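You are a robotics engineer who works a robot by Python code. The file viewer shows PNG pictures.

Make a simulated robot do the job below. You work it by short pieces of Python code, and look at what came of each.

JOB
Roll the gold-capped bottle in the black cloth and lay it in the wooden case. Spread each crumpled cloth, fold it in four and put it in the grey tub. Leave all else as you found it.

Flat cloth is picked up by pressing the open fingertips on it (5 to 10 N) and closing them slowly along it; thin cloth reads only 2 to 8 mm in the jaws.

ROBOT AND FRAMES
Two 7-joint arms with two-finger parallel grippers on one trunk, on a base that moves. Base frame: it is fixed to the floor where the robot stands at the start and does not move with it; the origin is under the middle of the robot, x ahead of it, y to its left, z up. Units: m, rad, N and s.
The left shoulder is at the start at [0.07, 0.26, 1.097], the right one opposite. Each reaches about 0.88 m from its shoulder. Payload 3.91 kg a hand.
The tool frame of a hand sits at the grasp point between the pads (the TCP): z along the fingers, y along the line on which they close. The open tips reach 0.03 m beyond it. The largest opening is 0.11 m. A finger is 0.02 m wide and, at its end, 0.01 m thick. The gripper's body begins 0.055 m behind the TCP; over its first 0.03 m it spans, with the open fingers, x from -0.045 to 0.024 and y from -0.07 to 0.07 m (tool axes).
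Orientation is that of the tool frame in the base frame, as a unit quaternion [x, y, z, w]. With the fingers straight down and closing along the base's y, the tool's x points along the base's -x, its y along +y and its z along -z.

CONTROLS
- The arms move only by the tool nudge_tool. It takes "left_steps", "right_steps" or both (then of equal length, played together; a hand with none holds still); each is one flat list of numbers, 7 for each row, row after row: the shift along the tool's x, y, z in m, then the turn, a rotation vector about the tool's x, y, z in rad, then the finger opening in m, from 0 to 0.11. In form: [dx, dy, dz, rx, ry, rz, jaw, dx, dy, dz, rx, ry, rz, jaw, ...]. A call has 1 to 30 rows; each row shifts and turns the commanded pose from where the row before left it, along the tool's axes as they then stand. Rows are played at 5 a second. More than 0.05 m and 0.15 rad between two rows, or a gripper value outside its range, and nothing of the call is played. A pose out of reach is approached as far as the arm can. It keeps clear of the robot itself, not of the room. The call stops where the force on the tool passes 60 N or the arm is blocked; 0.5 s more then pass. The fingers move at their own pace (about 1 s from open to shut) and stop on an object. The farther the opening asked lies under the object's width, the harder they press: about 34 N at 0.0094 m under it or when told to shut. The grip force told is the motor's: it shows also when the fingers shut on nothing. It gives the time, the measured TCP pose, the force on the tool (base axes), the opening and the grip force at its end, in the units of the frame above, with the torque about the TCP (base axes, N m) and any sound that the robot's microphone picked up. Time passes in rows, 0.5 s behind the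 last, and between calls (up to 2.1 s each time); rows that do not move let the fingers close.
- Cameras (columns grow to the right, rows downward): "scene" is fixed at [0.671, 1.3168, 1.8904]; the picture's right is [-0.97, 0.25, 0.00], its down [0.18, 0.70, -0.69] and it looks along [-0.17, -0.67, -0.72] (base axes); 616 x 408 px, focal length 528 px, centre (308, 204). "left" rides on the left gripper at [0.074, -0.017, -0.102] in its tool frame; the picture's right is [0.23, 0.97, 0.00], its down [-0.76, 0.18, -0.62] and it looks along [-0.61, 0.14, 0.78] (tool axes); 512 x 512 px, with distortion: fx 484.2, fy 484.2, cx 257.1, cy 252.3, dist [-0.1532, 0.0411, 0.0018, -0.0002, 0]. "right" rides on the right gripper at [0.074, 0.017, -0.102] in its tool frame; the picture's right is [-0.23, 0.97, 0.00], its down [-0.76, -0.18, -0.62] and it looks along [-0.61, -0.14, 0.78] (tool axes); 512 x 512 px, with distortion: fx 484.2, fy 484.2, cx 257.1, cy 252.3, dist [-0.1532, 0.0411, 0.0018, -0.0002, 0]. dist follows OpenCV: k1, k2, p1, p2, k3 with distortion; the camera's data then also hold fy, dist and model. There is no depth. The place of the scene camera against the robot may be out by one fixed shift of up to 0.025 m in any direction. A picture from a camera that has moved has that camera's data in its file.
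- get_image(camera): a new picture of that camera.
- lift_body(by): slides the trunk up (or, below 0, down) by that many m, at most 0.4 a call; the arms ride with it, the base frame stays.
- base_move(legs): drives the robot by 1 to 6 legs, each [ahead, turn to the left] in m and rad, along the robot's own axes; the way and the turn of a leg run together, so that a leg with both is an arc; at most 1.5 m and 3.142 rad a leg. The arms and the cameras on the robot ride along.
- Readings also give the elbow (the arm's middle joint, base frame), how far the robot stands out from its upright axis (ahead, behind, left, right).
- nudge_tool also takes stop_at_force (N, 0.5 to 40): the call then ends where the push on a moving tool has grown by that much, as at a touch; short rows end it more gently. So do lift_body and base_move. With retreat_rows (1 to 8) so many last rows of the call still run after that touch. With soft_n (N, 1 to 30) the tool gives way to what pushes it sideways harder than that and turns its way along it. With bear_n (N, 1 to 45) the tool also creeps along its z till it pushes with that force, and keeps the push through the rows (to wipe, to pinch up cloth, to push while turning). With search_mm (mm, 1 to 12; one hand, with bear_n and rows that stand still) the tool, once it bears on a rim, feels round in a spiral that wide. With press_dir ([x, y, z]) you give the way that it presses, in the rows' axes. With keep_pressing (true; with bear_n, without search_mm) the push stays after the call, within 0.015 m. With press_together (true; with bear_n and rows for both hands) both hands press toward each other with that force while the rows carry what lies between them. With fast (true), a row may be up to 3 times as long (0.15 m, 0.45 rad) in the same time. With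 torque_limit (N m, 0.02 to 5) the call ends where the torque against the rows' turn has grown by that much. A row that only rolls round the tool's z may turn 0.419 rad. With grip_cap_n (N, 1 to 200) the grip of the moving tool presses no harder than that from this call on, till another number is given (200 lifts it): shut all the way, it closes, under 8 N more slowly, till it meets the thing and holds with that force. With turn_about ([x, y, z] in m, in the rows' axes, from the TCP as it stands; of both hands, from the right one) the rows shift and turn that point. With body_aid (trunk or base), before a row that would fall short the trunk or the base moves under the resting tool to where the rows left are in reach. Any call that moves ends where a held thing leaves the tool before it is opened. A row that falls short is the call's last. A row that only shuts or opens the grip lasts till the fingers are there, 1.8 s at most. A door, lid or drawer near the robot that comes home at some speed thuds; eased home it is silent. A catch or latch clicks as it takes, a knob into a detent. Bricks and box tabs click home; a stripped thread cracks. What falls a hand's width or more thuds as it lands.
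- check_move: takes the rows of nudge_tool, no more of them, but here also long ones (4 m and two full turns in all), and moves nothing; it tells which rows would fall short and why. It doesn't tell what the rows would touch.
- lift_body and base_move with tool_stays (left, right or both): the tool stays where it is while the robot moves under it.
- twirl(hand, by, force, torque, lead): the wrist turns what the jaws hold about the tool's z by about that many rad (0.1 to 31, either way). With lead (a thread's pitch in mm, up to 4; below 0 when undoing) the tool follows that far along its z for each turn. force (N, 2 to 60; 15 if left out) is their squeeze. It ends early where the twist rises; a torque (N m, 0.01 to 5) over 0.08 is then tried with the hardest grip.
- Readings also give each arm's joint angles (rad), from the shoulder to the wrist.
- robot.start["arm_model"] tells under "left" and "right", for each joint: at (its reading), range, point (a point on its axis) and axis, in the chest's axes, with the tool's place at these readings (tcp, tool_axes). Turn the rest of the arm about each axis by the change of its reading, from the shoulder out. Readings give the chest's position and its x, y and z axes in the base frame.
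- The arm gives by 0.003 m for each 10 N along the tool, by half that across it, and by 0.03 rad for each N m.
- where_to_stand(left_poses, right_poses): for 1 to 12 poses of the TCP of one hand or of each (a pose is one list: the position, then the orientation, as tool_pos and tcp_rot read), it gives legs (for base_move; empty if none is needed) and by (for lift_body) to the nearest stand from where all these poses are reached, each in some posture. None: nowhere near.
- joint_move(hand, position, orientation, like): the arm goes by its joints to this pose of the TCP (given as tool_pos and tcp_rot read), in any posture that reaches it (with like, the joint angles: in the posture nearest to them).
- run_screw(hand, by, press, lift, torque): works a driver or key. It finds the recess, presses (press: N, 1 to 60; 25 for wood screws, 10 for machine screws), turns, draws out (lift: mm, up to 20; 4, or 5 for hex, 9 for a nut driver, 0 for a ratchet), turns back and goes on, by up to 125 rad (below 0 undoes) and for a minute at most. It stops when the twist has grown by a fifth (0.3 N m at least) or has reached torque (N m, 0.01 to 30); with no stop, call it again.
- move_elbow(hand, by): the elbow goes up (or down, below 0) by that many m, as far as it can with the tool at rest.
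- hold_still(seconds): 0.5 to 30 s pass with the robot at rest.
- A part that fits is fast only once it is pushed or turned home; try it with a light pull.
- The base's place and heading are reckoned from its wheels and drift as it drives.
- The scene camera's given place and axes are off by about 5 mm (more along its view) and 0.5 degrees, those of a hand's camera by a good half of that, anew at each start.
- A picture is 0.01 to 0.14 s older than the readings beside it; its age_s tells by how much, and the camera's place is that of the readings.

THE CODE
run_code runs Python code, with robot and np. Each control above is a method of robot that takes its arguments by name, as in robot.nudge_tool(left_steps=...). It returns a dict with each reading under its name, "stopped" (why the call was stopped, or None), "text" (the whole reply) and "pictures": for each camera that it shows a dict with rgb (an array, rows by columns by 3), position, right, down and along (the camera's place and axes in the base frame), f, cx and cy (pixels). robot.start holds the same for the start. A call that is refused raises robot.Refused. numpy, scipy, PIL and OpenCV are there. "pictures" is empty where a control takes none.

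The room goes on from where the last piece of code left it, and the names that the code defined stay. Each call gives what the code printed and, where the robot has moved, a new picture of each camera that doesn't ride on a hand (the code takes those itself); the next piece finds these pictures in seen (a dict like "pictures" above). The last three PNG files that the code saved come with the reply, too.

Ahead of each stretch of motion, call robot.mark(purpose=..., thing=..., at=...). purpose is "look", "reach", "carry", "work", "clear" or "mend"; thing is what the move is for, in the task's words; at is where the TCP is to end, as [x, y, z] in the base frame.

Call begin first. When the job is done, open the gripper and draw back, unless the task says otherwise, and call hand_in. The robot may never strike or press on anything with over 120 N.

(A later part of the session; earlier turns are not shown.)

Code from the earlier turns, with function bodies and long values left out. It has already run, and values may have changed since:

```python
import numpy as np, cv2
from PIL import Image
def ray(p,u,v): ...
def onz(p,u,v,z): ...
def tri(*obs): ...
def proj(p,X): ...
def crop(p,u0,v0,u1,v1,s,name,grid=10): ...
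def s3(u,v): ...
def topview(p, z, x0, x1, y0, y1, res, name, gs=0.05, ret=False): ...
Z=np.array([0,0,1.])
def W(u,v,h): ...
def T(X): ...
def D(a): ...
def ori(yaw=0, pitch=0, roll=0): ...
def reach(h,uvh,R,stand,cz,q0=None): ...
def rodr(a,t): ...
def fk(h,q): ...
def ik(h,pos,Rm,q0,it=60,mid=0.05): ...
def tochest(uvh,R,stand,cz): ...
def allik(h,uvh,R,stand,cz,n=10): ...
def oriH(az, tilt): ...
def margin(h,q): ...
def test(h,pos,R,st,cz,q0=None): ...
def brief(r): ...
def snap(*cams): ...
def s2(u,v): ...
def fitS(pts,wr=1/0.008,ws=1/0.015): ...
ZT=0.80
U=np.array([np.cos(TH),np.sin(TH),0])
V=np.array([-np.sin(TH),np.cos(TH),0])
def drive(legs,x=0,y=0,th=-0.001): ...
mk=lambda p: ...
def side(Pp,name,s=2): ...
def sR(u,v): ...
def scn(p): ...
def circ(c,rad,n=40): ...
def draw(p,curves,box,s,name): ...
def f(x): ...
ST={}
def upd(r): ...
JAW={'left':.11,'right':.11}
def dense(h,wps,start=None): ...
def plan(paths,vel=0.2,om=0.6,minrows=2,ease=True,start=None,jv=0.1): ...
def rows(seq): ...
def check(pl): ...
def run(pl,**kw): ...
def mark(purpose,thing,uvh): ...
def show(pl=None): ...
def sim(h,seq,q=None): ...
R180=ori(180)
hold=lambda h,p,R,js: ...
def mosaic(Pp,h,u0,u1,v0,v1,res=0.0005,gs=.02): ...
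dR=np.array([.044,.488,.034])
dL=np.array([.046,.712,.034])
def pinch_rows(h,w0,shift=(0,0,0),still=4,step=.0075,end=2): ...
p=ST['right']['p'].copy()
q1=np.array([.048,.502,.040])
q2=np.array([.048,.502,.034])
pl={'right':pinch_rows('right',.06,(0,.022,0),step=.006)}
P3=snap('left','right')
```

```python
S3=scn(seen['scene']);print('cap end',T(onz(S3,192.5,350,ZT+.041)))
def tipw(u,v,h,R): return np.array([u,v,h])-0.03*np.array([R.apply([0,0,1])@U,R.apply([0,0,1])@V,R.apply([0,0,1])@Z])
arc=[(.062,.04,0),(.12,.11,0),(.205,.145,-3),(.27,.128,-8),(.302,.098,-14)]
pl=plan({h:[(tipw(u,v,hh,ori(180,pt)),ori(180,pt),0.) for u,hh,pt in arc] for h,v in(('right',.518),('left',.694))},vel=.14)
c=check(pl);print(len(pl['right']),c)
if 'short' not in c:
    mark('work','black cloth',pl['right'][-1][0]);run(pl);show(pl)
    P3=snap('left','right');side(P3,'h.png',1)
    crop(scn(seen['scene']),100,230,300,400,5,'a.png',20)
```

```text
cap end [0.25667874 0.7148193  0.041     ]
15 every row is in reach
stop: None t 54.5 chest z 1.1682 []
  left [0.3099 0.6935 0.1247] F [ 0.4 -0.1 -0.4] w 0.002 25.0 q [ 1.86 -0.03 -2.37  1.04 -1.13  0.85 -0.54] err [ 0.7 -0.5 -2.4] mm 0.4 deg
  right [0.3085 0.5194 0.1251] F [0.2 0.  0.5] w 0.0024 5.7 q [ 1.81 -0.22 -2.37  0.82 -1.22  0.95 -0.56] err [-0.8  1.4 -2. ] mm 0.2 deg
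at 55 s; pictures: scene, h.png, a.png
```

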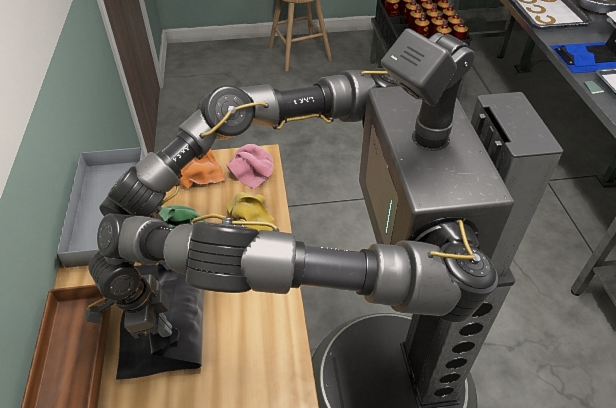

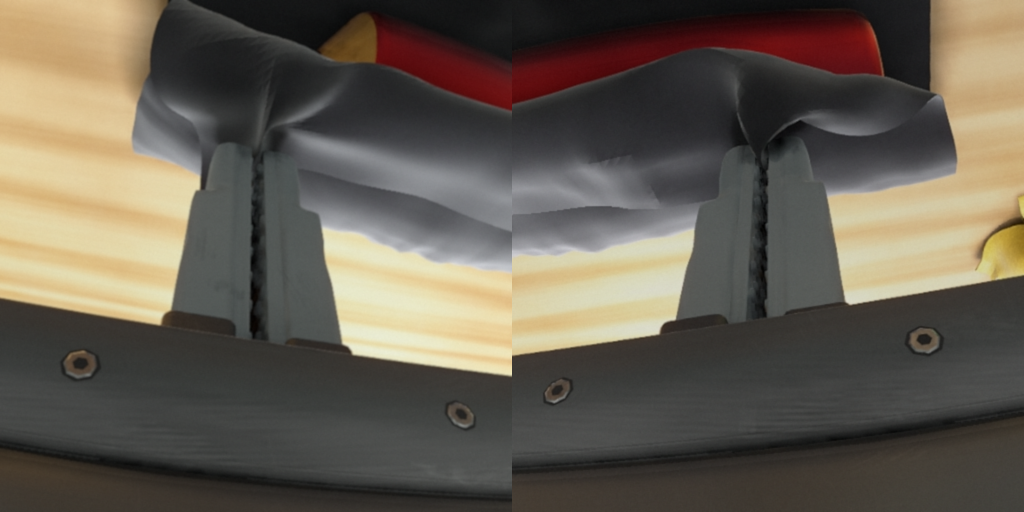

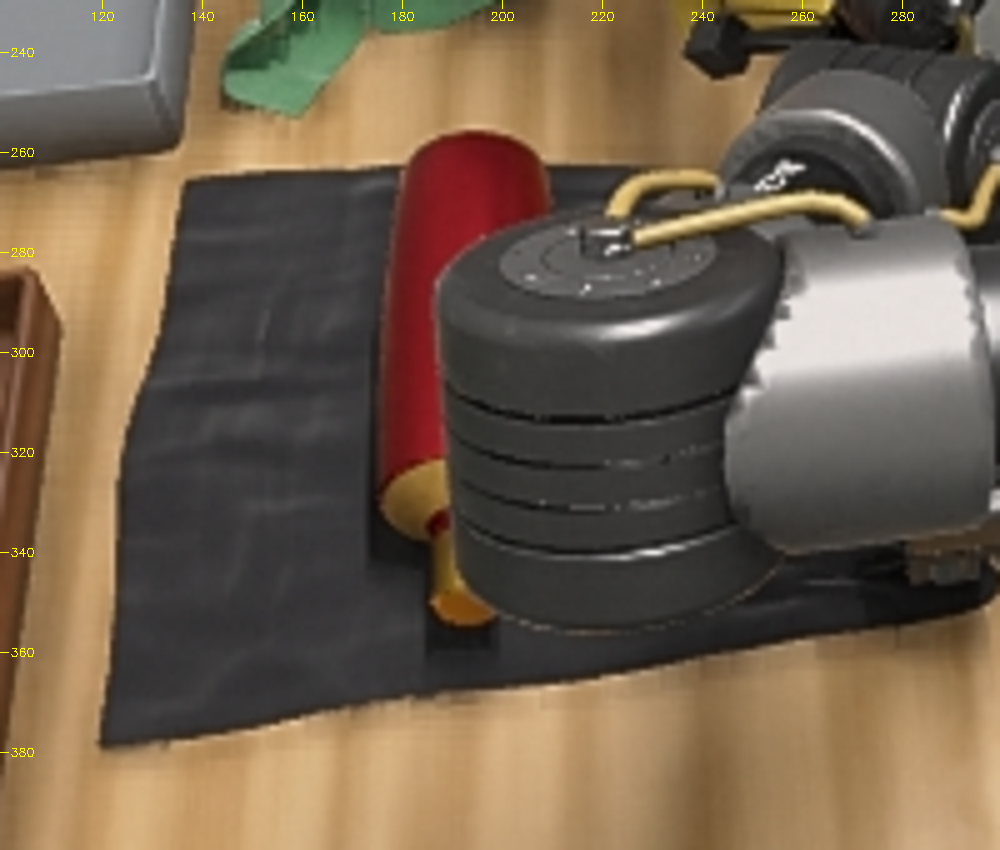

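```python
S3=scn(seen['scene']);crop(S3,100,250,230,390,7,'a.png',10)
print('near side',T(onz(S3,203,290,ZT+.04)),T(onz(S3,201,365,ZT+.03)),'far corner',T(onz(S3,116,379,ZT)))
for h in('left','right'):
    a=P3[h]['rgb'];Image.fromarray((255*(a/255.)**.55).astype(np.uint8)[:330]).resize((1024,660),Image.BICUBIC).save(h+'.png')
print(T(P3['left']['position']),T(P3['right']['position']))
print([T(onz(P3['right'],*uv,ZT+.041)).round(3) for uv in [(345,8),(200,18),(20,50)]])
```

```text
near side [0.23378763 0.56219823 0.04      ] [0.24012276 0.7463837  0.03      ] far corner [0.42504433 0.73880112 0.        ]
[0.40700895 0.7095759  0.2052    ] [0.40487567 0.50324234 0.2061    ]
[array([0.323, 0.481, 0.041]), array([0.331, 0.531, 0.041]), array([0.339, 0.598, 0.041])]
at 55 s; pictures: a.png, left.png, right.png
```

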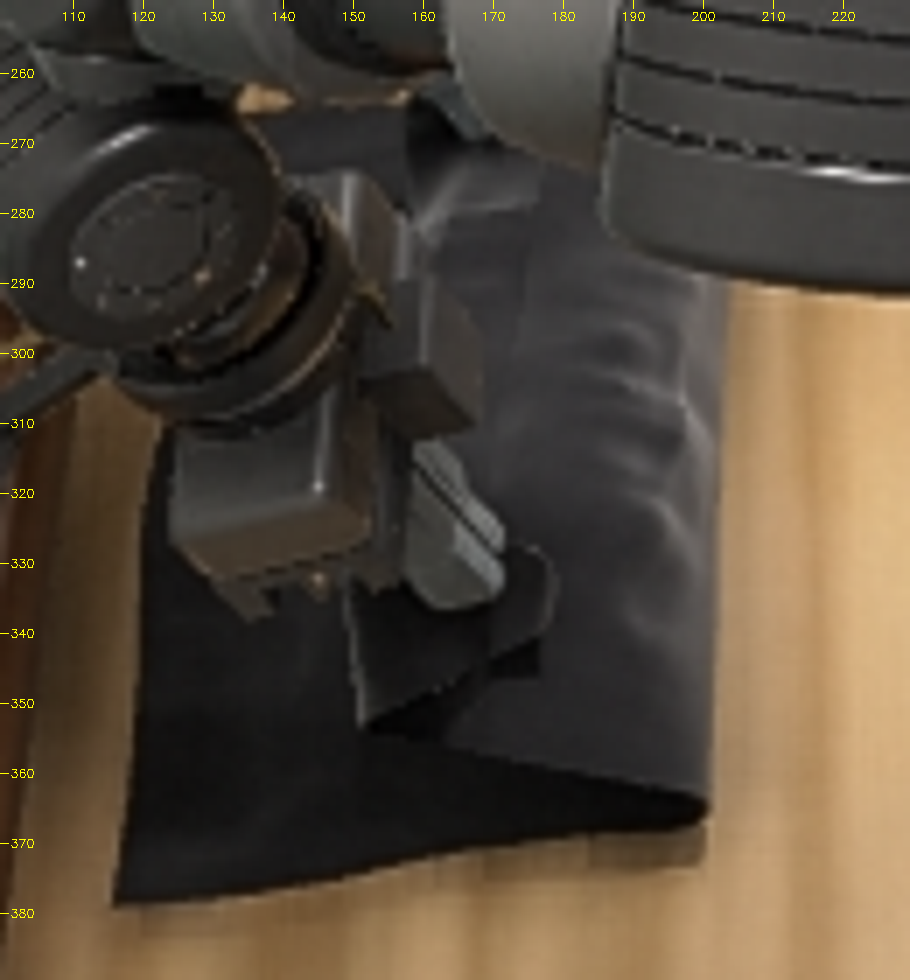

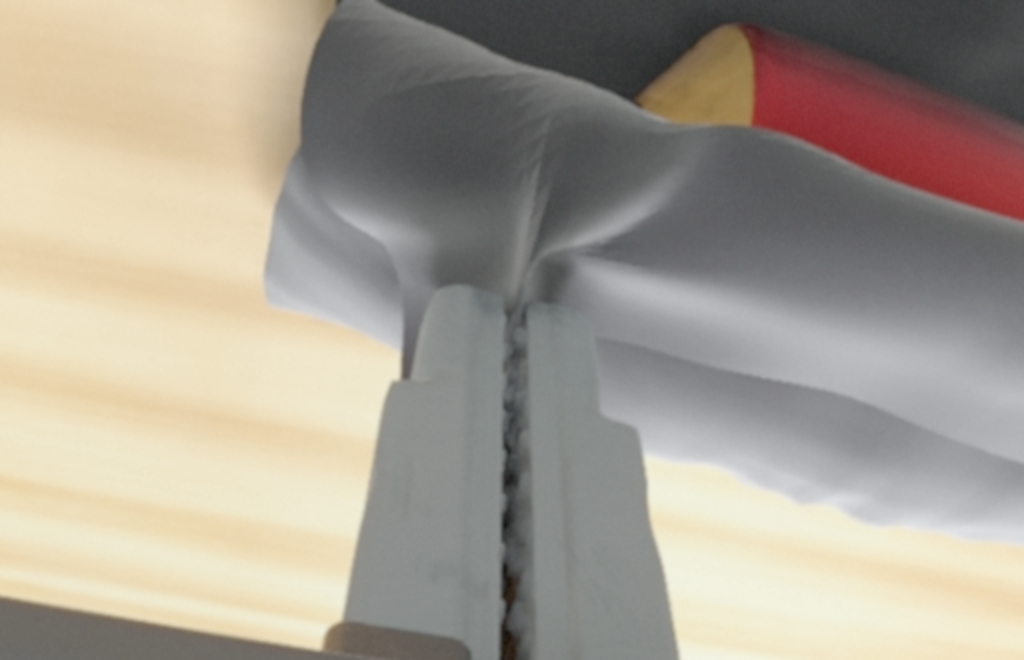

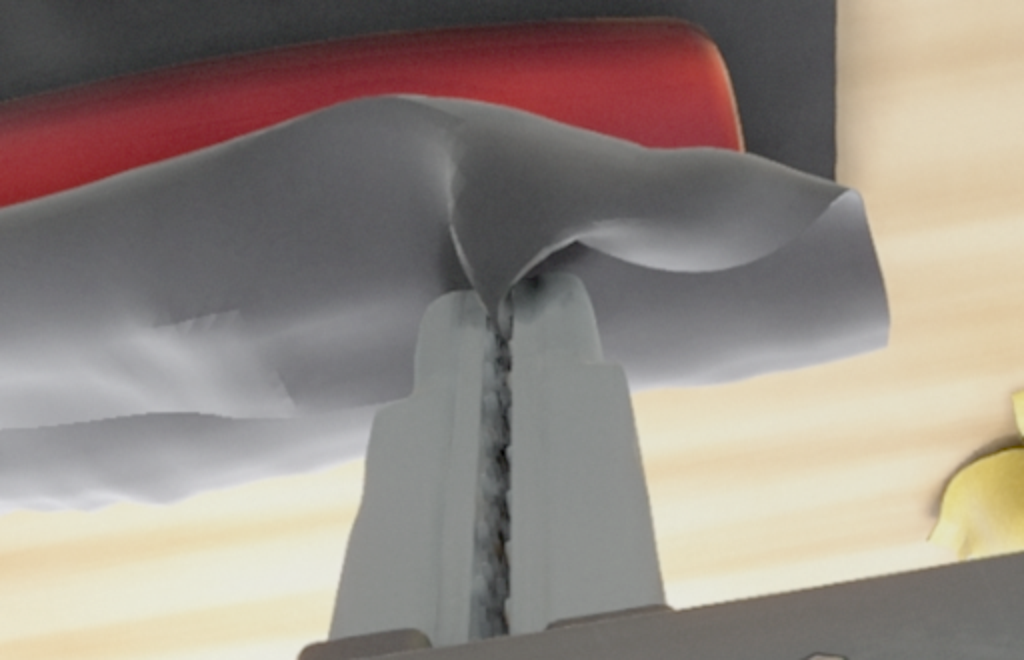

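```python
r=ST['r'];print(T([*r['robot x, y, heading'][:2],ZT]))
TS=[('right',tipw(.325,.518,.09,ori(180,-35)),ori(180,-35),'tipR35'),('left',tipw(.325,.694,.09,ori(180,-35)),ori(180,-35),'tipL35'),('right',tipw(.325,.518,.09,ori(180,-45)),ori(180,-45),'tipR45'),
 ('left',(.275,.59,.063),ori(-90,33),'roll0'),('left',(.33,.59,.063),ori(-90,-33),'roll1'),('left',(.522,.68,.075),ori(-90,0),'case0'),('left',(.522,.68,.075),ori(-90,8),'case8')]
for su_ in (-.19,-.17,-.15):
    for cz in (1.10,1.168):
        print(su_,cz,' '.join(n+':'+test(h,p,R,(su_,.567),cz,ST[h]['q']) for h,p,R,n in TS))
```

```text
[-0.29250178  0.56796281  0.        ]
-0.19 1.1 tipR35:X0.010 tipL35:X0.006 tipR45:X0.064 roll0:0.23/j5 roll1:0.06/j3 case0:X0.012 case8:0.27/j5
-0.19 1.168 tipR35:X0.008 tipL35:0.05/j3 tipR45:X0.057 roll0:0.19/j5 roll1:0.05/j3 case0:X0.013 case8:0.27/j2
-0.17 1.1 tipR35:0.06/j3 tipL35:0.07/j3 tipR45:X0.026 roll0:0.20/j2 roll1:0.19/j2 case0:0.06/j3 case8:0.23/j5
-0.17 1.168 tipR35:0.08/j3 tipL35:0.13/j3 tipR45:X0.046 roll0:0.17/j5 roll1:0.17/j2 case0:0.06/j3 case8:0.24/j5
-0.15 1.1 tipR35:0.19/j3 tipL35:0.19/j3 tipR45:X0.012 roll0:0.15/j2 roll1:0.25/j2 case0:0.24/j5 case8:0.25/j5
-0.15 1.168 tipR35:0.22/j3 tipL35:0.24/j3 tipR45:X0.012 roll0:0.12/j2 roll1:0.23/j2 case0:0.25/j5 case8:0.26/j5
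at 55 s; pictures: none, as the robot has not moved
```

```python
tgt={h:tipw(.322,v,.092,ori(180,-38)) for h,v in(('right',.518),('left',.694))}
mark('work','black cloth',tgt['right'])
r=upd(robot.base_move(legs=[[0.138,0.0]],tool_stays='both'));show();print(T([*r['robot x, y, heading'][:2],ZT]),r['robot x, y, heading'])
pl=plan({h:[(tgt[h],ori(180,-38),0.)] for h in tgt},vel=.08,om=.4)
c=check(pl);print(len(pl['right']),c)
def gam(a,g=.6): return (255*(a/255.)**g).astype(np.uint8)
def look(box=(90,240,250,400),s=5,g=.65,hands=True):
    global PP
    PP=snap();PP['scene']=scn(PP['scene'])
    if hands:
        a=np.hstack([PP[h]['rgb'][:370] for h in('left','right')]);Image.fromarray(gam(a,g)).resize((1536,555),Image.BICUBIC).save('h.png')
    q=dict(PP['scene']);q['rgb']=gam(q['rgb'],g);crop(q,*box,s,'a.png',10 if s>=5 else 20)
if 'short' not in c:
    run(pl);show(pl);look()
```

```text
stop: None t 58.4 chest z 1.1678 []
  left [0.3105 0.694  0.1244] F [ 0.4  0.1 -0.3] w 0.002 24.9 q [ 1.88  0.26 -2.01  1.79 -1.18  0.46 -0.08] 
  right [0.3099 0.5194 0.1255] F [0.3 0.  0.6] w 0.0024 5.8 q [ 1.83  0.09 -1.92  1.66 -1.23  0.47 -0.01] 
[-0.15460346  0.56993643  0.        ] [0.3644, 0.643, -0.115]
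8 every row is in reach
stop: None t 60.2 chest z 1.1675 []
  left [0.3412 0.6938 0.1157] F [ 0.1 -0.2 -0.1] w 0.002 25.5 q [ 1.84 -0.02 -2.38  1.22 -1.25  1.13 -0.56] err [ 0.7 -0.2  0.1] mm 0.2 deg
  right [0.3414 0.5175 0.1152] F [0.6 0.6 0.6] w 0.0024 5.5 q [ 1.82 -0.18 -2.4   1.08 -1.19  1.23 -0.46] err [ 0.9 -0.5 -0.4] mm 0.3 deg
at 60 s; pictures: scene, h.png, a.png
```

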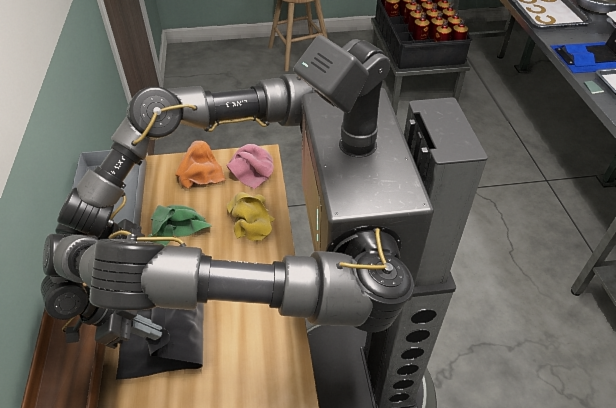

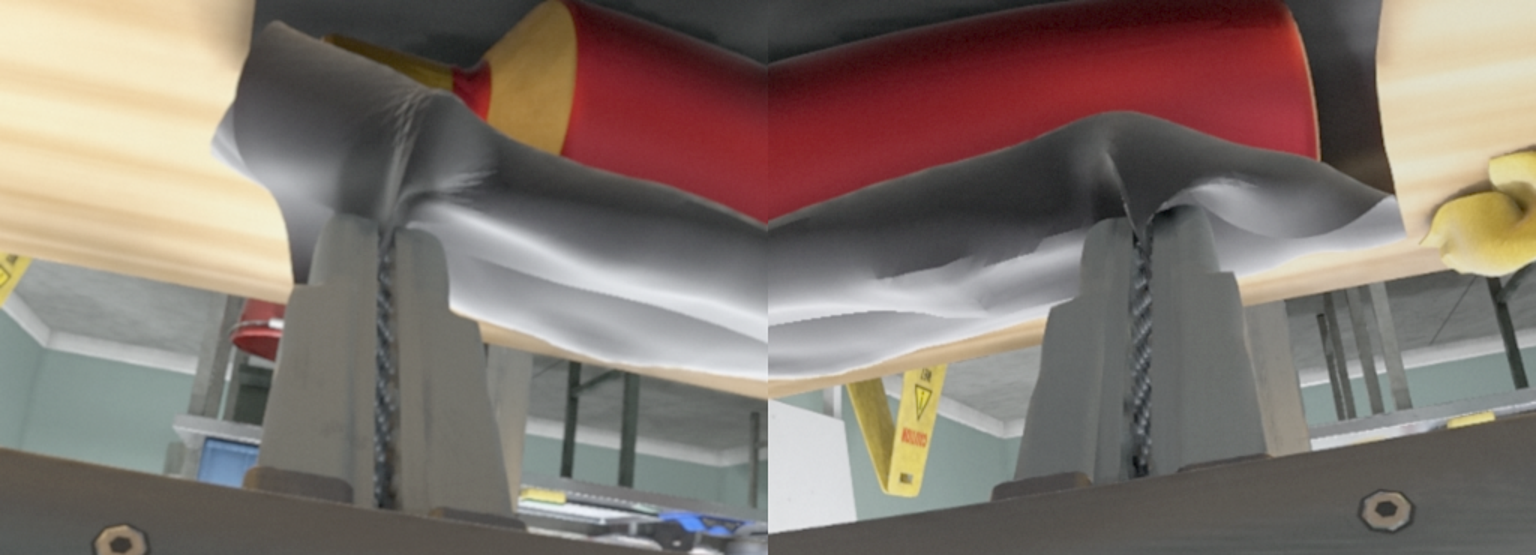

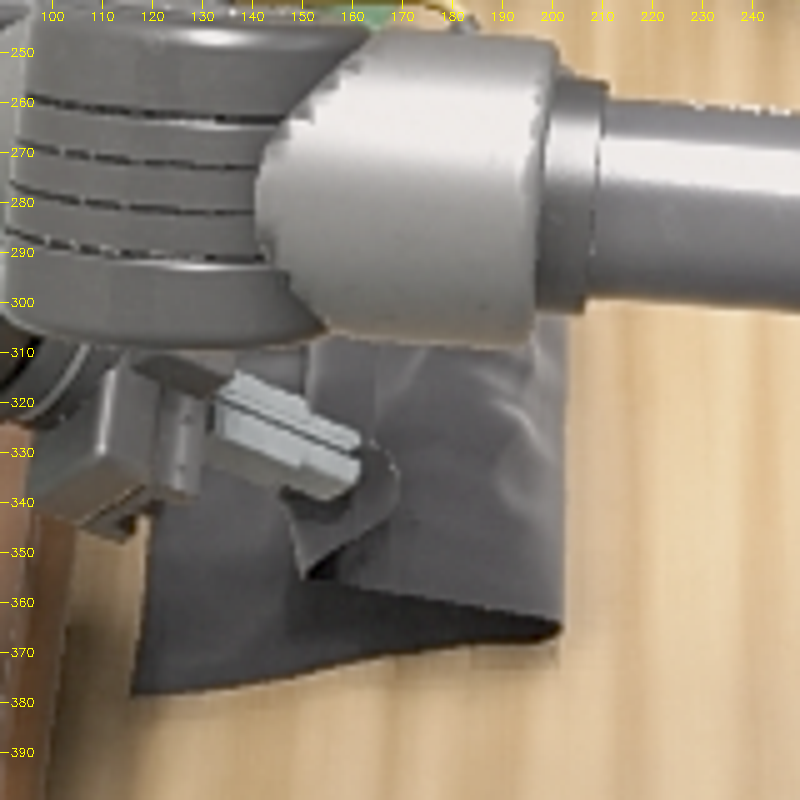

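```python
pl={}
for h in('left','right'):
    p=ST[h]['p'].copy();R=ST[h]['R']
    pl[h]=[(p,R,0.),(p+[.007,0,0],R,0.),(p+[.014,0,0],R,0.),(p+[.018,0,0],R,.015),(p+[.02,0,.001],R,.03),(p+[.02,0,.003],R,.03),(p+[.02,0,.008],R,.03)]
    R2=ori(180,-28);tail=plan({h:[(p+[.015,0,.04],R2,.03)]},vel=.08,om=.4,start={h:pl[h][-1]},minrows=4);pl[h]+=tail[h][1:]
c=check(pl);print([len(s) for s in pl.values()],c)
if 'short' not in c:
    mark('clear','black cloth',pl['right'][-1][0]);run(pl);show(pl);look()
```

```text
[11, 11] every row is in reach
stop: None t 62.7 chest z 1.1675 []
  left [0.3557 0.6938 0.1555] F [ 0.3 -0.3 -0.5] w 0.0304 0.0 q [ 1.93  0.09 -2.22  1.35 -1.25  0.94 -0.43] err [-0.5  0.1 -0.2] mm 0.4 deg
  right [0.3566 0.5176 0.155 ] F [0.3 0.2 0.4] w 0.0304 0.2 q [ 1.91 -0.09 -2.22  1.2  -1.23  1.02 -0.38] err [ 0.2  0.1 -0.2] mm 0.4 deg
at 63 s; pictures: scene, h.png, a.png
```

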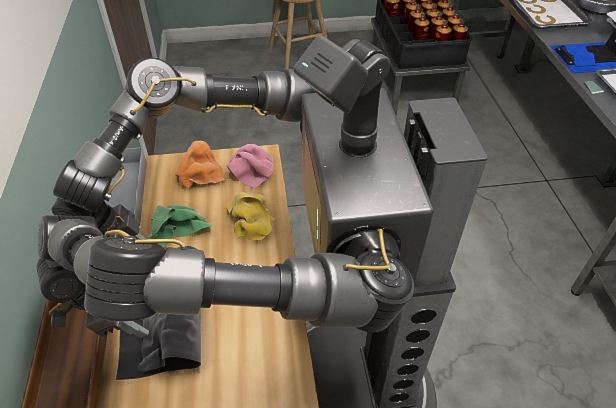

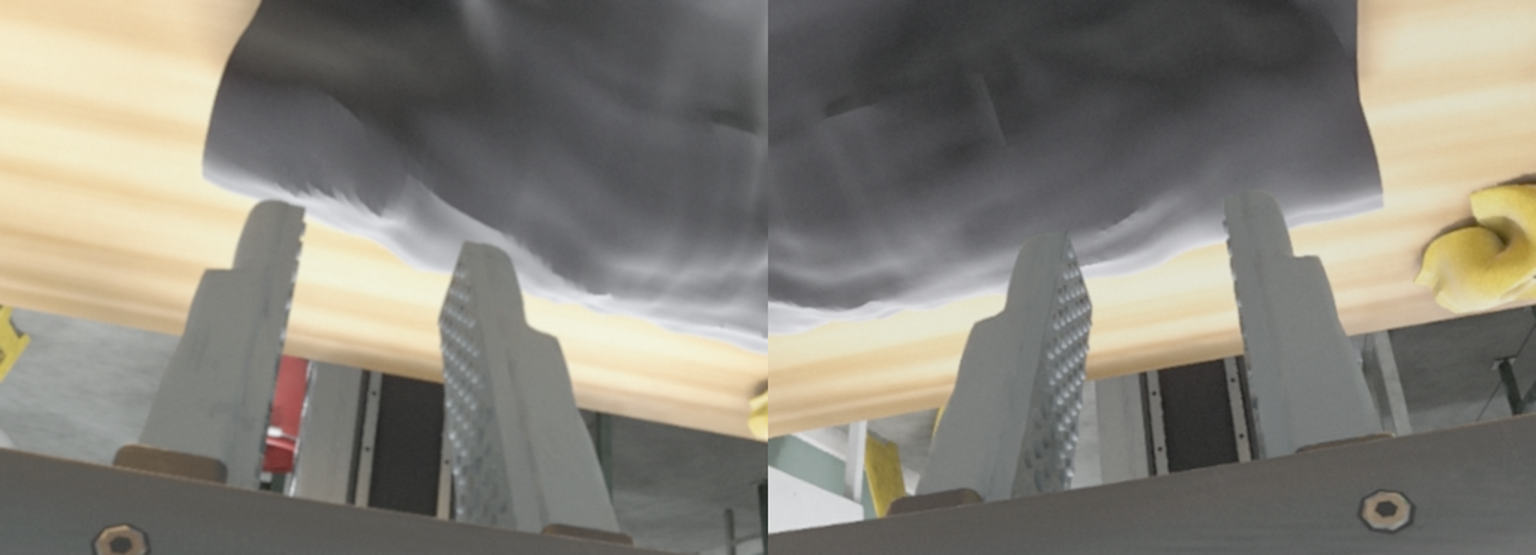

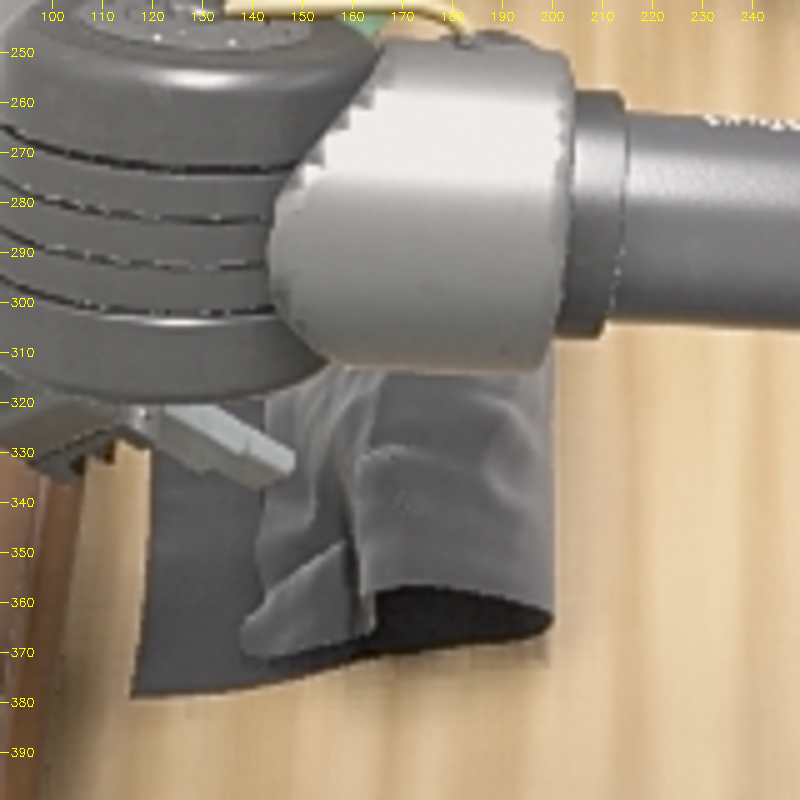

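```python
RL=ori(-90,20)
pl=plan({'right':[((.33,.44,.17),ori(135,-12,10),.045),((.30,.355,.135),ori(90,0,25),.06)],
         'left':[((.32,.68,.18),ori(-140,-6),.07),((.265,.59,.15),RL,.11)]},vel=.16,om=.7)
c=check(pl);print(len(pl['right']),c)
if 'short' not in c:
    mark('reach','gold-capped bottle',pl['left'][-1][0]);run(pl);show(pl);look()
```

```text
15 every row is in reach
stop: None t 66.0 chest z 1.1682 []
  left [0.2645 0.5897 0.1496] F [-0.2  0.2 -0.3] w 0.1079 0.1 q [ 2.02 -0.08 -1.93  2.19 -1.22 -0.12  2.22] err [-0.5 -0.3 -0.4] mm 0.1 deg
  right [0.3001 0.3545 0.1356] F [0.5 0.  0.3] w 0.0594 0.0 q [ 1.72  0.88 -1.75  2.13 -1.05  0.18  1.29] err [ 0.1 -0.5  0.6] mm 0.1 deg
at 66 s; pictures: scene, h.png, a.png
```

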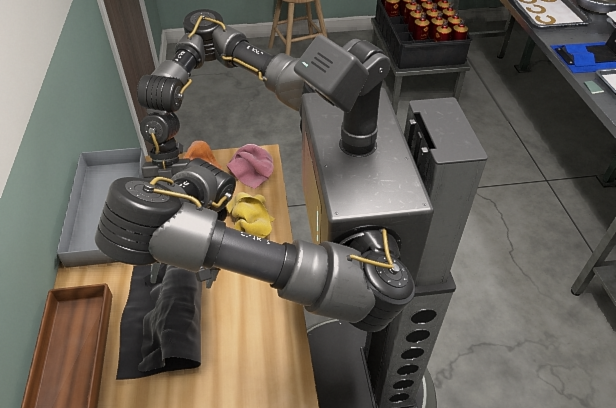

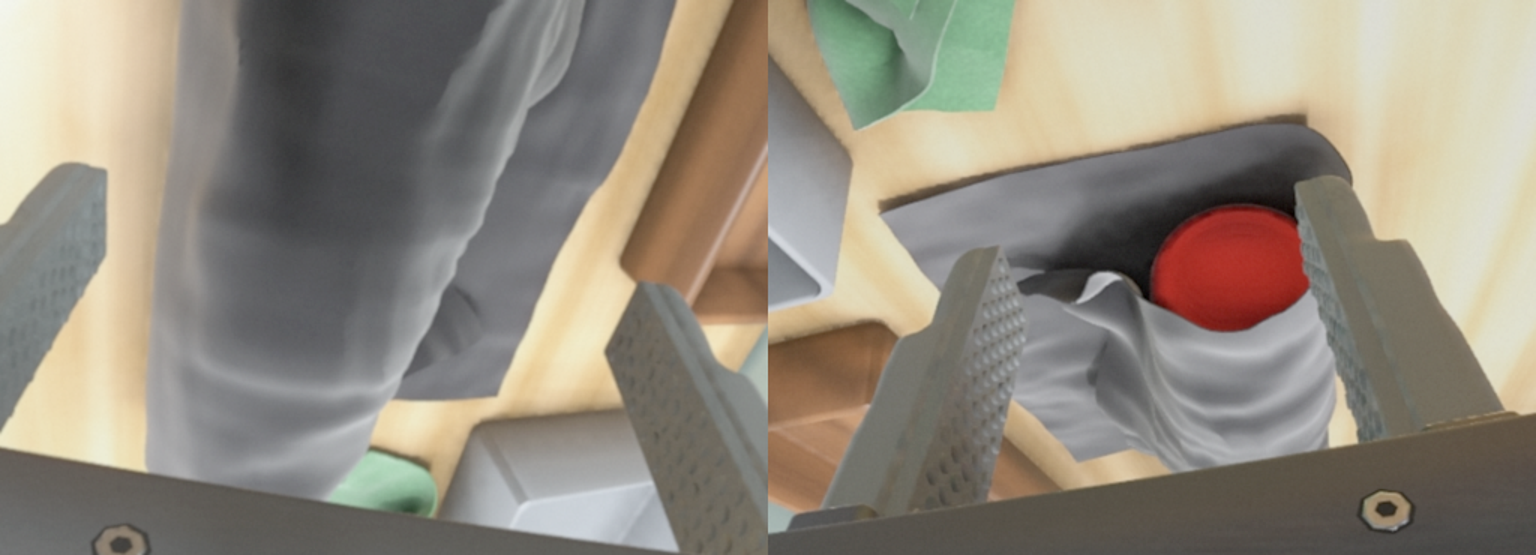

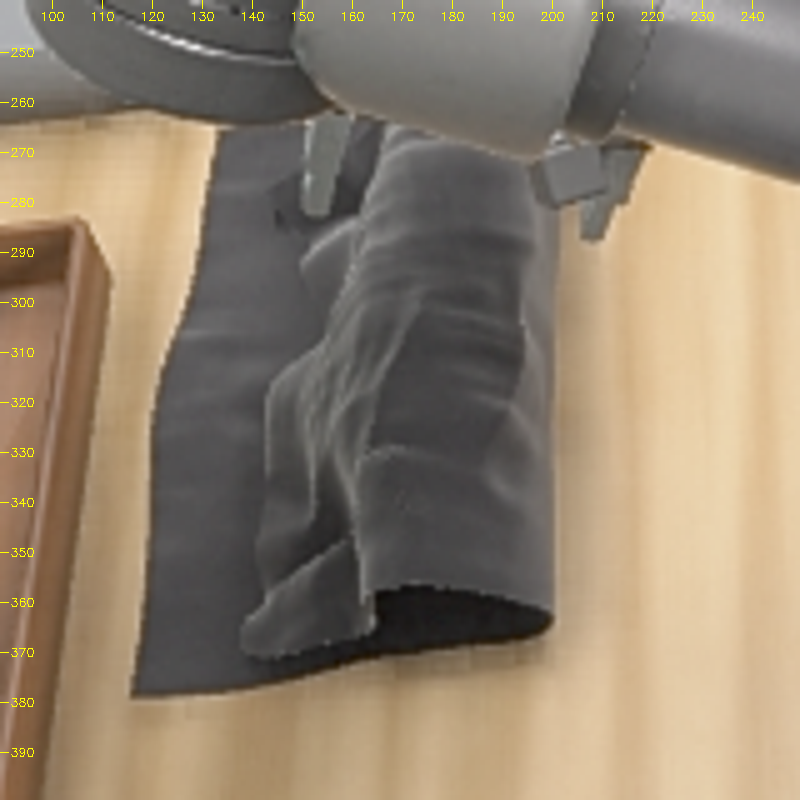

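```python
def onv(p,u,v,vv):
    o,d=ray(p,u,v); return T(o+d*(vv-T(o)[1])/(d@V))
Rp=PP['right'];Lp=PP['left']
def hR(u,v): return (u-768+.5)/1.5-.5,(v+.5)/1.5-.5
def hL(u,v): return (u+.5)/1.5-.5,(v+.5)/1.5-.5
def bottom_fit(p,v0=.481,guess=(.295,.042)):
    a=p['rgb'].astype(int);m=((a[...,0]>a[...,1]*1.8+10)&(a[...,0]>a[...,2]*1.8+10)).astype(np.uint8)
    n,lab,st_,_=cv2.connectedComponentsWithStats(m);k=1+st_[1:,4].argmax();ct=cv2.findContours((lab==k).astype(np.uint8),cv2.RETR_EXTERNAL,cv2.CHAIN_APPROX_NONE)[0][0][::6,0]
    q=np.array([onv(p,*c,v0) for c in ct.astype(float)]);return q
q=bottom_fit(Rp);print(q[:,0].min(),q[:,0].max(),q[:,2].min(),q[:,2].max())
print([T(onz(Lp,*hL(*uv),ZT+.042)).round(3) for uv in [(180,5),(172,150),(155,300),(148,450)]])
print([T(onz(Lp,*hL(*uv),ZT+.03)).round(3) for uv in [(582,10),(520,130),(460,260),(400,380)]])
print('tail',[T(onz(Lp,*hL(*uv),ZT)).round(3) for uv in [(672,5),(600,190),(498,396)]], T(onz(PP['scene'],116,379,ZT)).round(3))
print('case',[T(onz(Lp,*hL(*uv),ZT)).round(3) for uv in [(622,262),(728,5)]])
a=gam(Rp['rgb']);
for vv,rr in((.481,.0345),):
    c=np.array([W(.293+rr*np.cos(t),vv,.042+rr*np.sin(t)) for t in np.linspace(0,6.29,50)]);
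q_=dict(Rp);q_['rgb']=a;draw(q_,[c],np.array([150,70,420,320]),4,'a.png')
```

```text
0.2569639590960142 0.31773643886119546 0.004011187918331327 0.0624825150191235
[array([0.241, 0.619, 0.042]), array([0.242, 0.579, 0.042]), array([0.239, 0.528, 0.042]), array([0.238, 0.46 , 0.042])]
[array([0.368, 0.634, 0.03 ]), array([0.36, 0.59, 0.03]), array([0.353, 0.537, 0.03 ]), array([0.343, 0.478, 0.03 ])]
tail [array([0.43 , 0.639, 0.   ]), array([0.432, 0.557, 0.   ]), array([0.423, 0.436, 0.   ])] [0.425 0.739 0.   ]
case [array([0.464, 0.521, 0.   ]), array([0.459, 0.645, 0.   ])]
at 66 s; pictures: a.png
```

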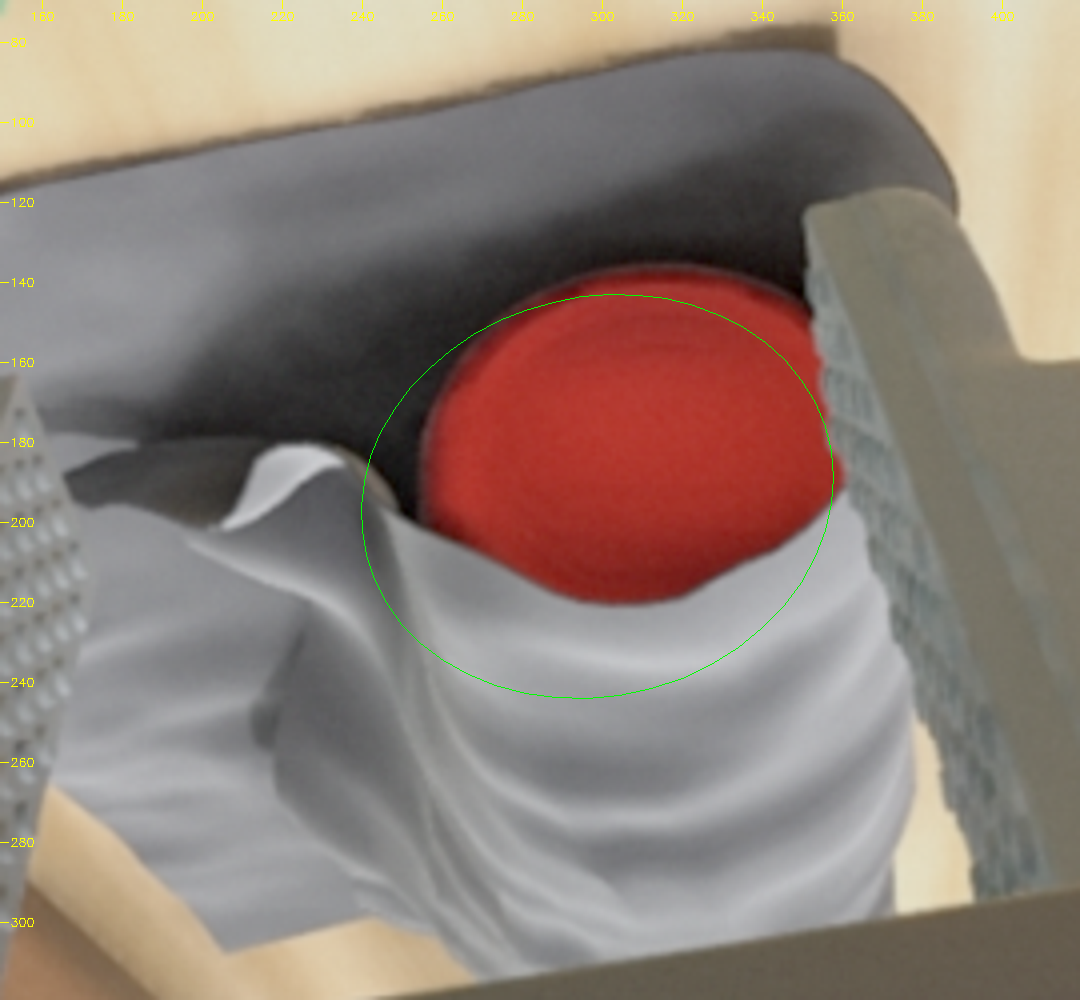

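```python
VB=.587
def rp(u,h,th,back=0.,j=.105,v=None):
    R=ori(-90,th);t=np.radians(th);return (np.array([u,VB if v is None else v,h])-(0.022+back)*np.array([np.sin(t),0,-np.cos(t)]),R,j)
ub=.286;hb=.042
a=plan({'left':[rp(ub,hb,30,.04,.108),rp(ub,hb,31,0,.105)]},vel=.1,om=.5)
seq=a['left']+[rp(ub,hb,31,0,.075)]*3
mark('reach','gold-capped bottle',seq[-1][0]);pl={'left':seq};c=check(pl);print(c)
st1=[seq[-1]]
for s_,lift in zip([.02,.08,.18,.30,.42,.54,.66,.78,.88,.96,1.],[.007,.016,.022,.024,.024,.023,.020,.015,.009,.004,.001]):
    st1.append(rp(ub+.022*s_**1.5,hb+lift,31-63*s_,0,.075))
c2=check({'left':seq+st1[1:]});print(c2)
if 'short' not in c2:
    run(pl);show(pl)
    if not ST['r']['stopped'] and .08<ST['left']['w']<.095:
        mark('work','gold-capped bottle',st1[-1][0]);pl={'left':st1};run(pl);show(pl)
    look()
```

```text
every row is in reach
every row is in reach
stop: None t 68.5 chest z 1.1674 []
  left [0.2753 0.588  0.0612] F [1.  0.2 2.6] w 0.0835 28.6 q [ 1.84 -0.26 -2.16  2.14 -1.27 -0.5   2.4 ] err [0.6 1.  0.3] mm 0.1 deg
  right [0.3001 0.3548 0.1355] F [ 0.4 -0.2 -0.3] w 0.0594 0.1 q [ 1.72  0.87 -1.75  2.12 -1.05  0.18  1.29] 
stop: None t 71.2 chest z 1.1677 []
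  left [0.3203 0.5878 0.0637] F [ 0.7  1.8 -2.8] w 0.0835 29.1 q [ 1.71 -0.14 -2.19  1.19 -1.16  0.9   1.29] err [0.7 0.8 2. ] mm 0.4 deg
  right [0.3003 0.3552 0.1354] F [0.8 0.3 0. ] w 0.0594 0.1 q [ 1.72  0.87 -1.75  2.12 -1.05  0.18  1.29]
at 71 s; pictures: scene, h.png, a.png
```

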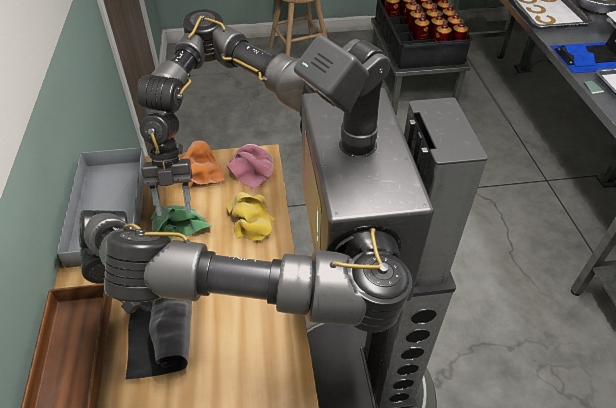

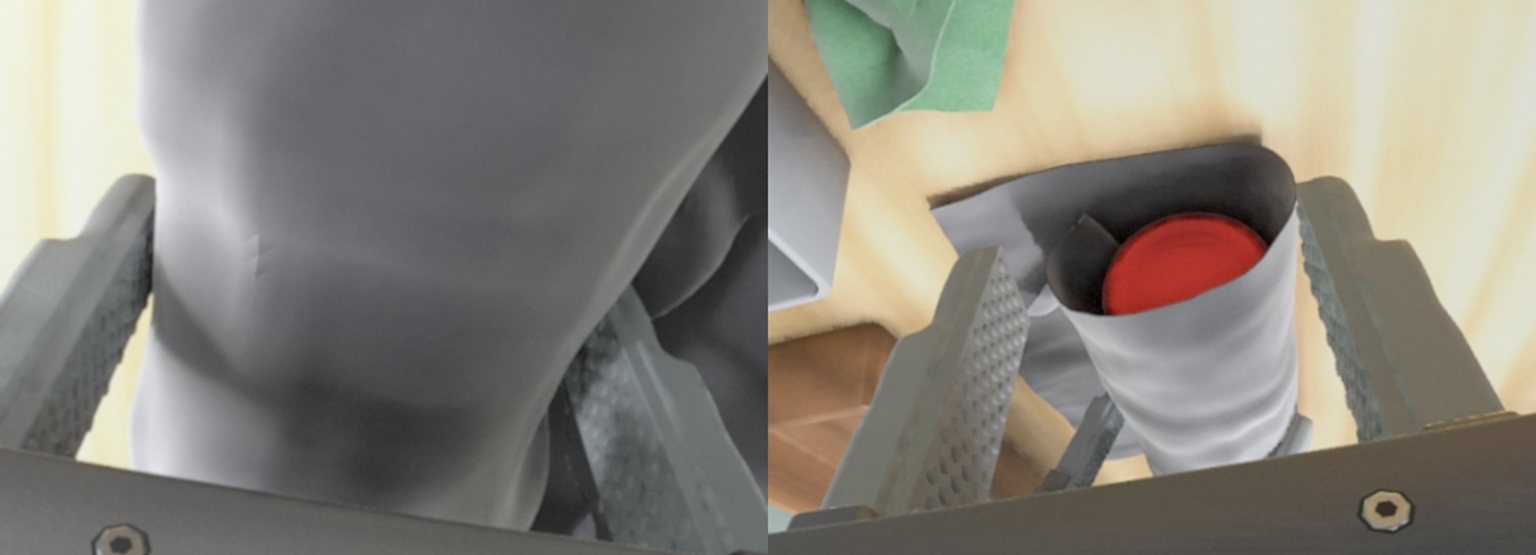

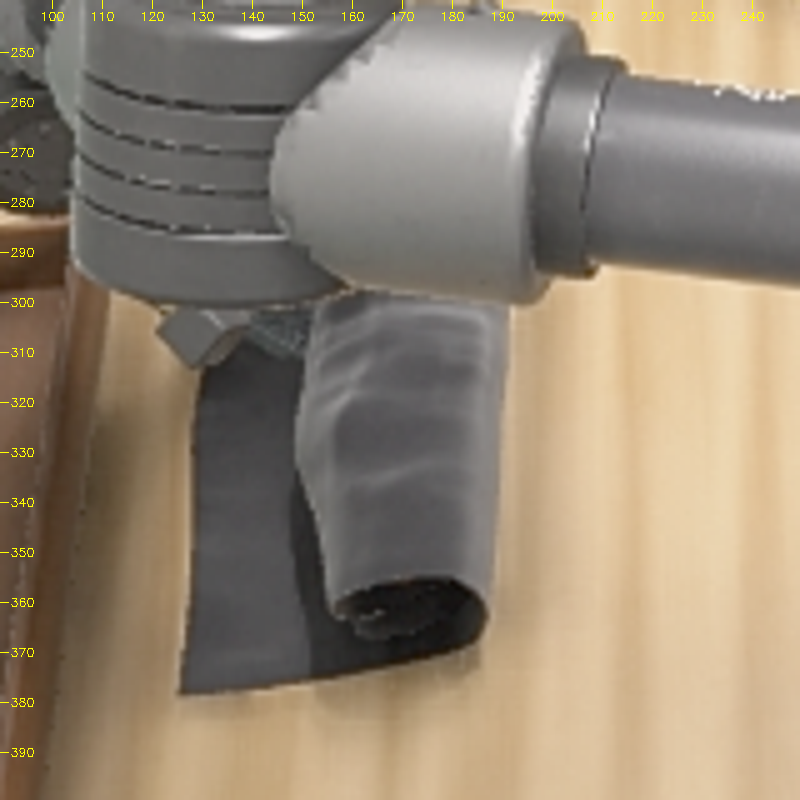

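```python
def regrip(u,th0=-32,th1=32,h=.0435,close=.075):
    s0=(ST['left']['p'].copy(),ST['left']['R'],JAW['left'])
    seq=[s0,rp(u,h,th0,0,.092),rp(u,h,th0,0,.103),rp(u,h,th0,.002,.103)]
    for s_,b,j in zip([.04,.15,.28,.41,.54,.67,.80,.92,.99,1],[.016,.028,.034,.036,.036,.034,.028,.016,.005,0],[.105,.11,.11,.11,.11,.11,.108,.105,.103,.103]):
        seq.append(rp(u,h,th0+(th1-th0)*s_,b,j))
    return seq+[rp(u,h,th1,0,close)]*3
def stroke(u,du,th0=32,th1=-32,h=.0435):
    seq=[(ST['left']['p'].copy(),ST['left']['R'],.075)]
    for s_,l in zip([.04,.14,.27,.40,.53,.66,.79,.91,.98,1],[.001,.002,.002,.002,.002,.002,.002,.002,.001,0]):
        seq.append(rp(u+du*s_,h+l,th0+(th1-th0)*s_,0,.075))
    return seq
ub=.308
pl={'left':regrip(ub)};c=check(pl);print(c)
if 'short' not in c:
    mark('reach','gold-capped bottle',pl['left'][-1][0]);run(pl);show(pl)
    if not ST['r']['stopped'] and .08<ST['left']['w']<.095:
        pl={'left':stroke(ub,.012)};c=check(pl);print(c)
        if 'short' not in c:
            mark('work','gold-capped bottle',pl['left'][-1][0]);run(pl);show(pl);ub+=.012
    look()
```

```text
every row is in reach
stop: None t 75.6 chest z 1.1675 []
  left [0.296  0.5867 0.0601] F [ 0.  -0.4 -0.2] w 0.0835 28.5 q [ 1.82 -0.22 -2.15  2.08 -1.26 -0.5   2.31] err [-0.4 -0.3 -2.1] mm 0.4 deg
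  right [0.3001 0.3548 0.1355] F [ 0.6  0.  -0.2] w 0.0594 0.0 q [ 1.72  0.87 -1.75  2.12 -1.05  0.18  1.29] 
every row is in reach
stop: None t 77.9 chest z 1.1674 []
  left [0.3325 0.5866 0.0625] F [ 2.1  0.4 -2.1] w 0.0834 28.5 q [ 1.7  -0.18 -2.23  1.1  -1.2   0.94  1.22] err [ 0.9 -0.4  0.3] mm 0.4 deg
  right [0.3003 0.3549 0.1354] F [0.7 0.1 0.3] w 0.0594 0.0 q [ 1.72  0.87 -1.75  2.12 -1.05  0.18  1.29]
at 78 s; pictures: scene, h.png, a.png
```

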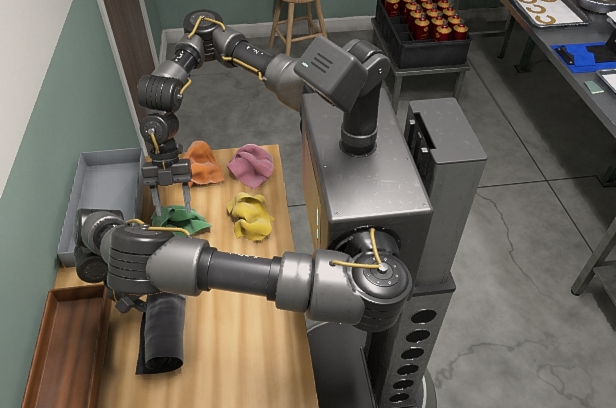

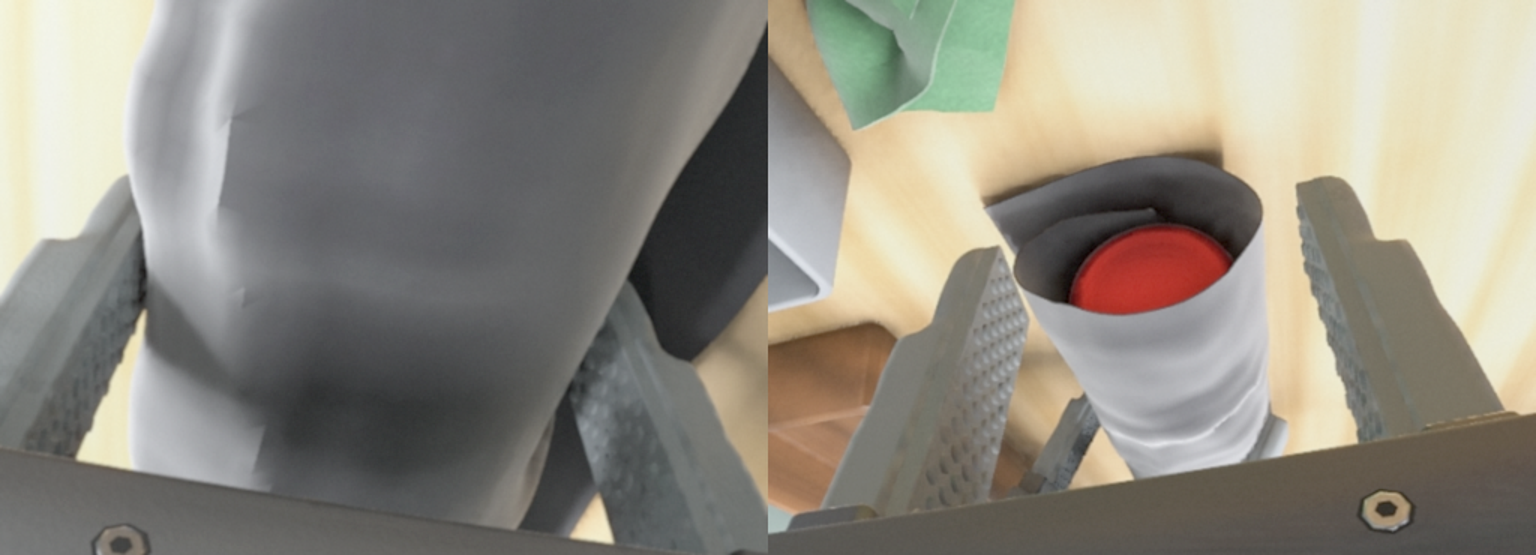

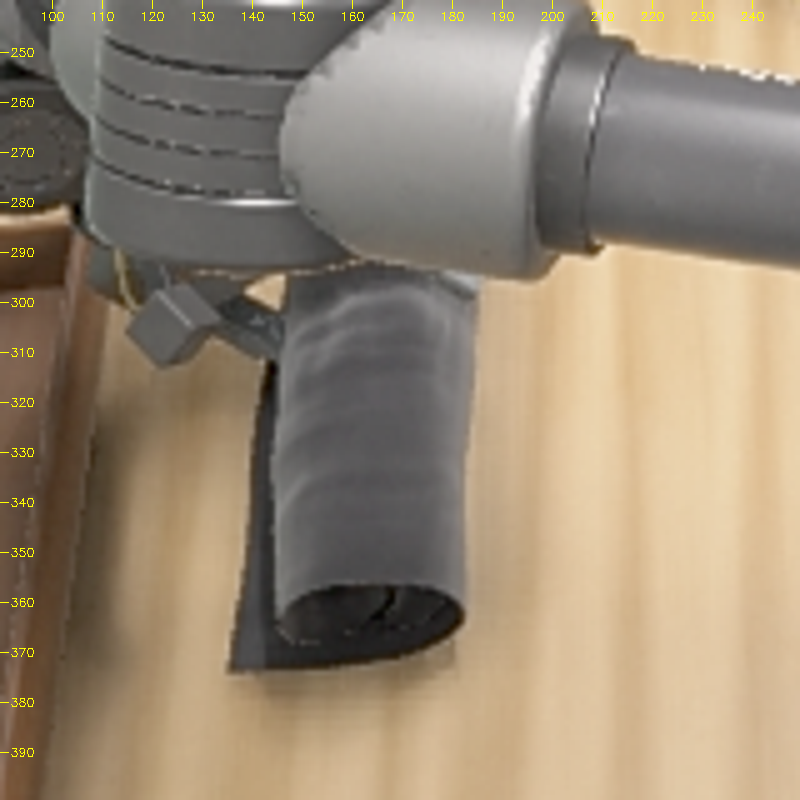

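```python
pl={'left':regrip(ub,th1=34)};c=check(pl);print(c)
if 'short' not in c:
    mark('reach','gold-capped bottle',pl['left'][-1][0]);run(pl);show(pl)
    if not ST['r']['stopped'] and .08<ST['left']['w']<.095:
        pl={'left':stroke(ub,.004,34,-34)};c=check(pl);print(c)
        if 'short' not in c:
            mark('work','gold-capped bottle',pl['left'][-1][0]);run(pl);show(pl);ub+=.004
    look()
```

```text
every row is in reach
stop: None t 82.2 chest z 1.1677 []
  left [0.3062 0.587  0.0634] F [-0.1 -0.1  4.7] w 0.0835 29.2 q [ 1.82 -0.22 -2.16  2.06 -1.27 -0.52  2.3 ] err [-1.5 -0.   1.7] mm 0.5 deg
  right [0.2997 0.3548 0.1356] F [ 0.6 -0.1  0. ] w 0.0594 0.0 q [ 1.72  0.87 -1.75  2.12 -1.05  0.18  1.29] 
every row is in reach
Traceback (most recent call last):
  File "code37", line 8, in <module>
    mark('work','gold-capped bottle',pl['left'][-1][0]);run(pl);show(pl);ub+=.004
                                                        ~~~^^^^
  File "code17", line 53, in run
    r=robot.nudge_tool(**{h+'_steps':rows(s[a:a+31]) for h,s in pl.items()},**kw); upd(r)
Refused: row 3 steps farther than a row can; nothing moved
at 82 s; pictures: scene
```

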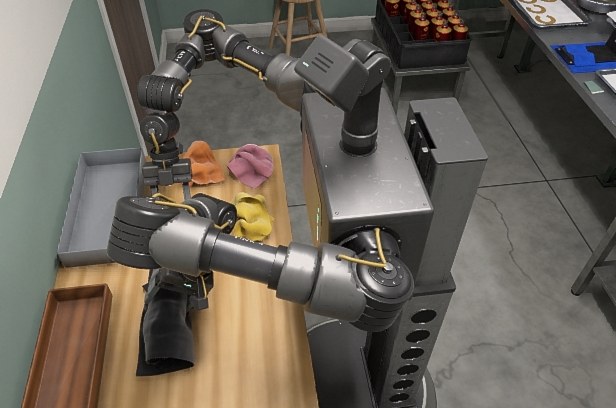

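```python
look()
```

```text
at 82 s; pictures: h.png, a.png
```

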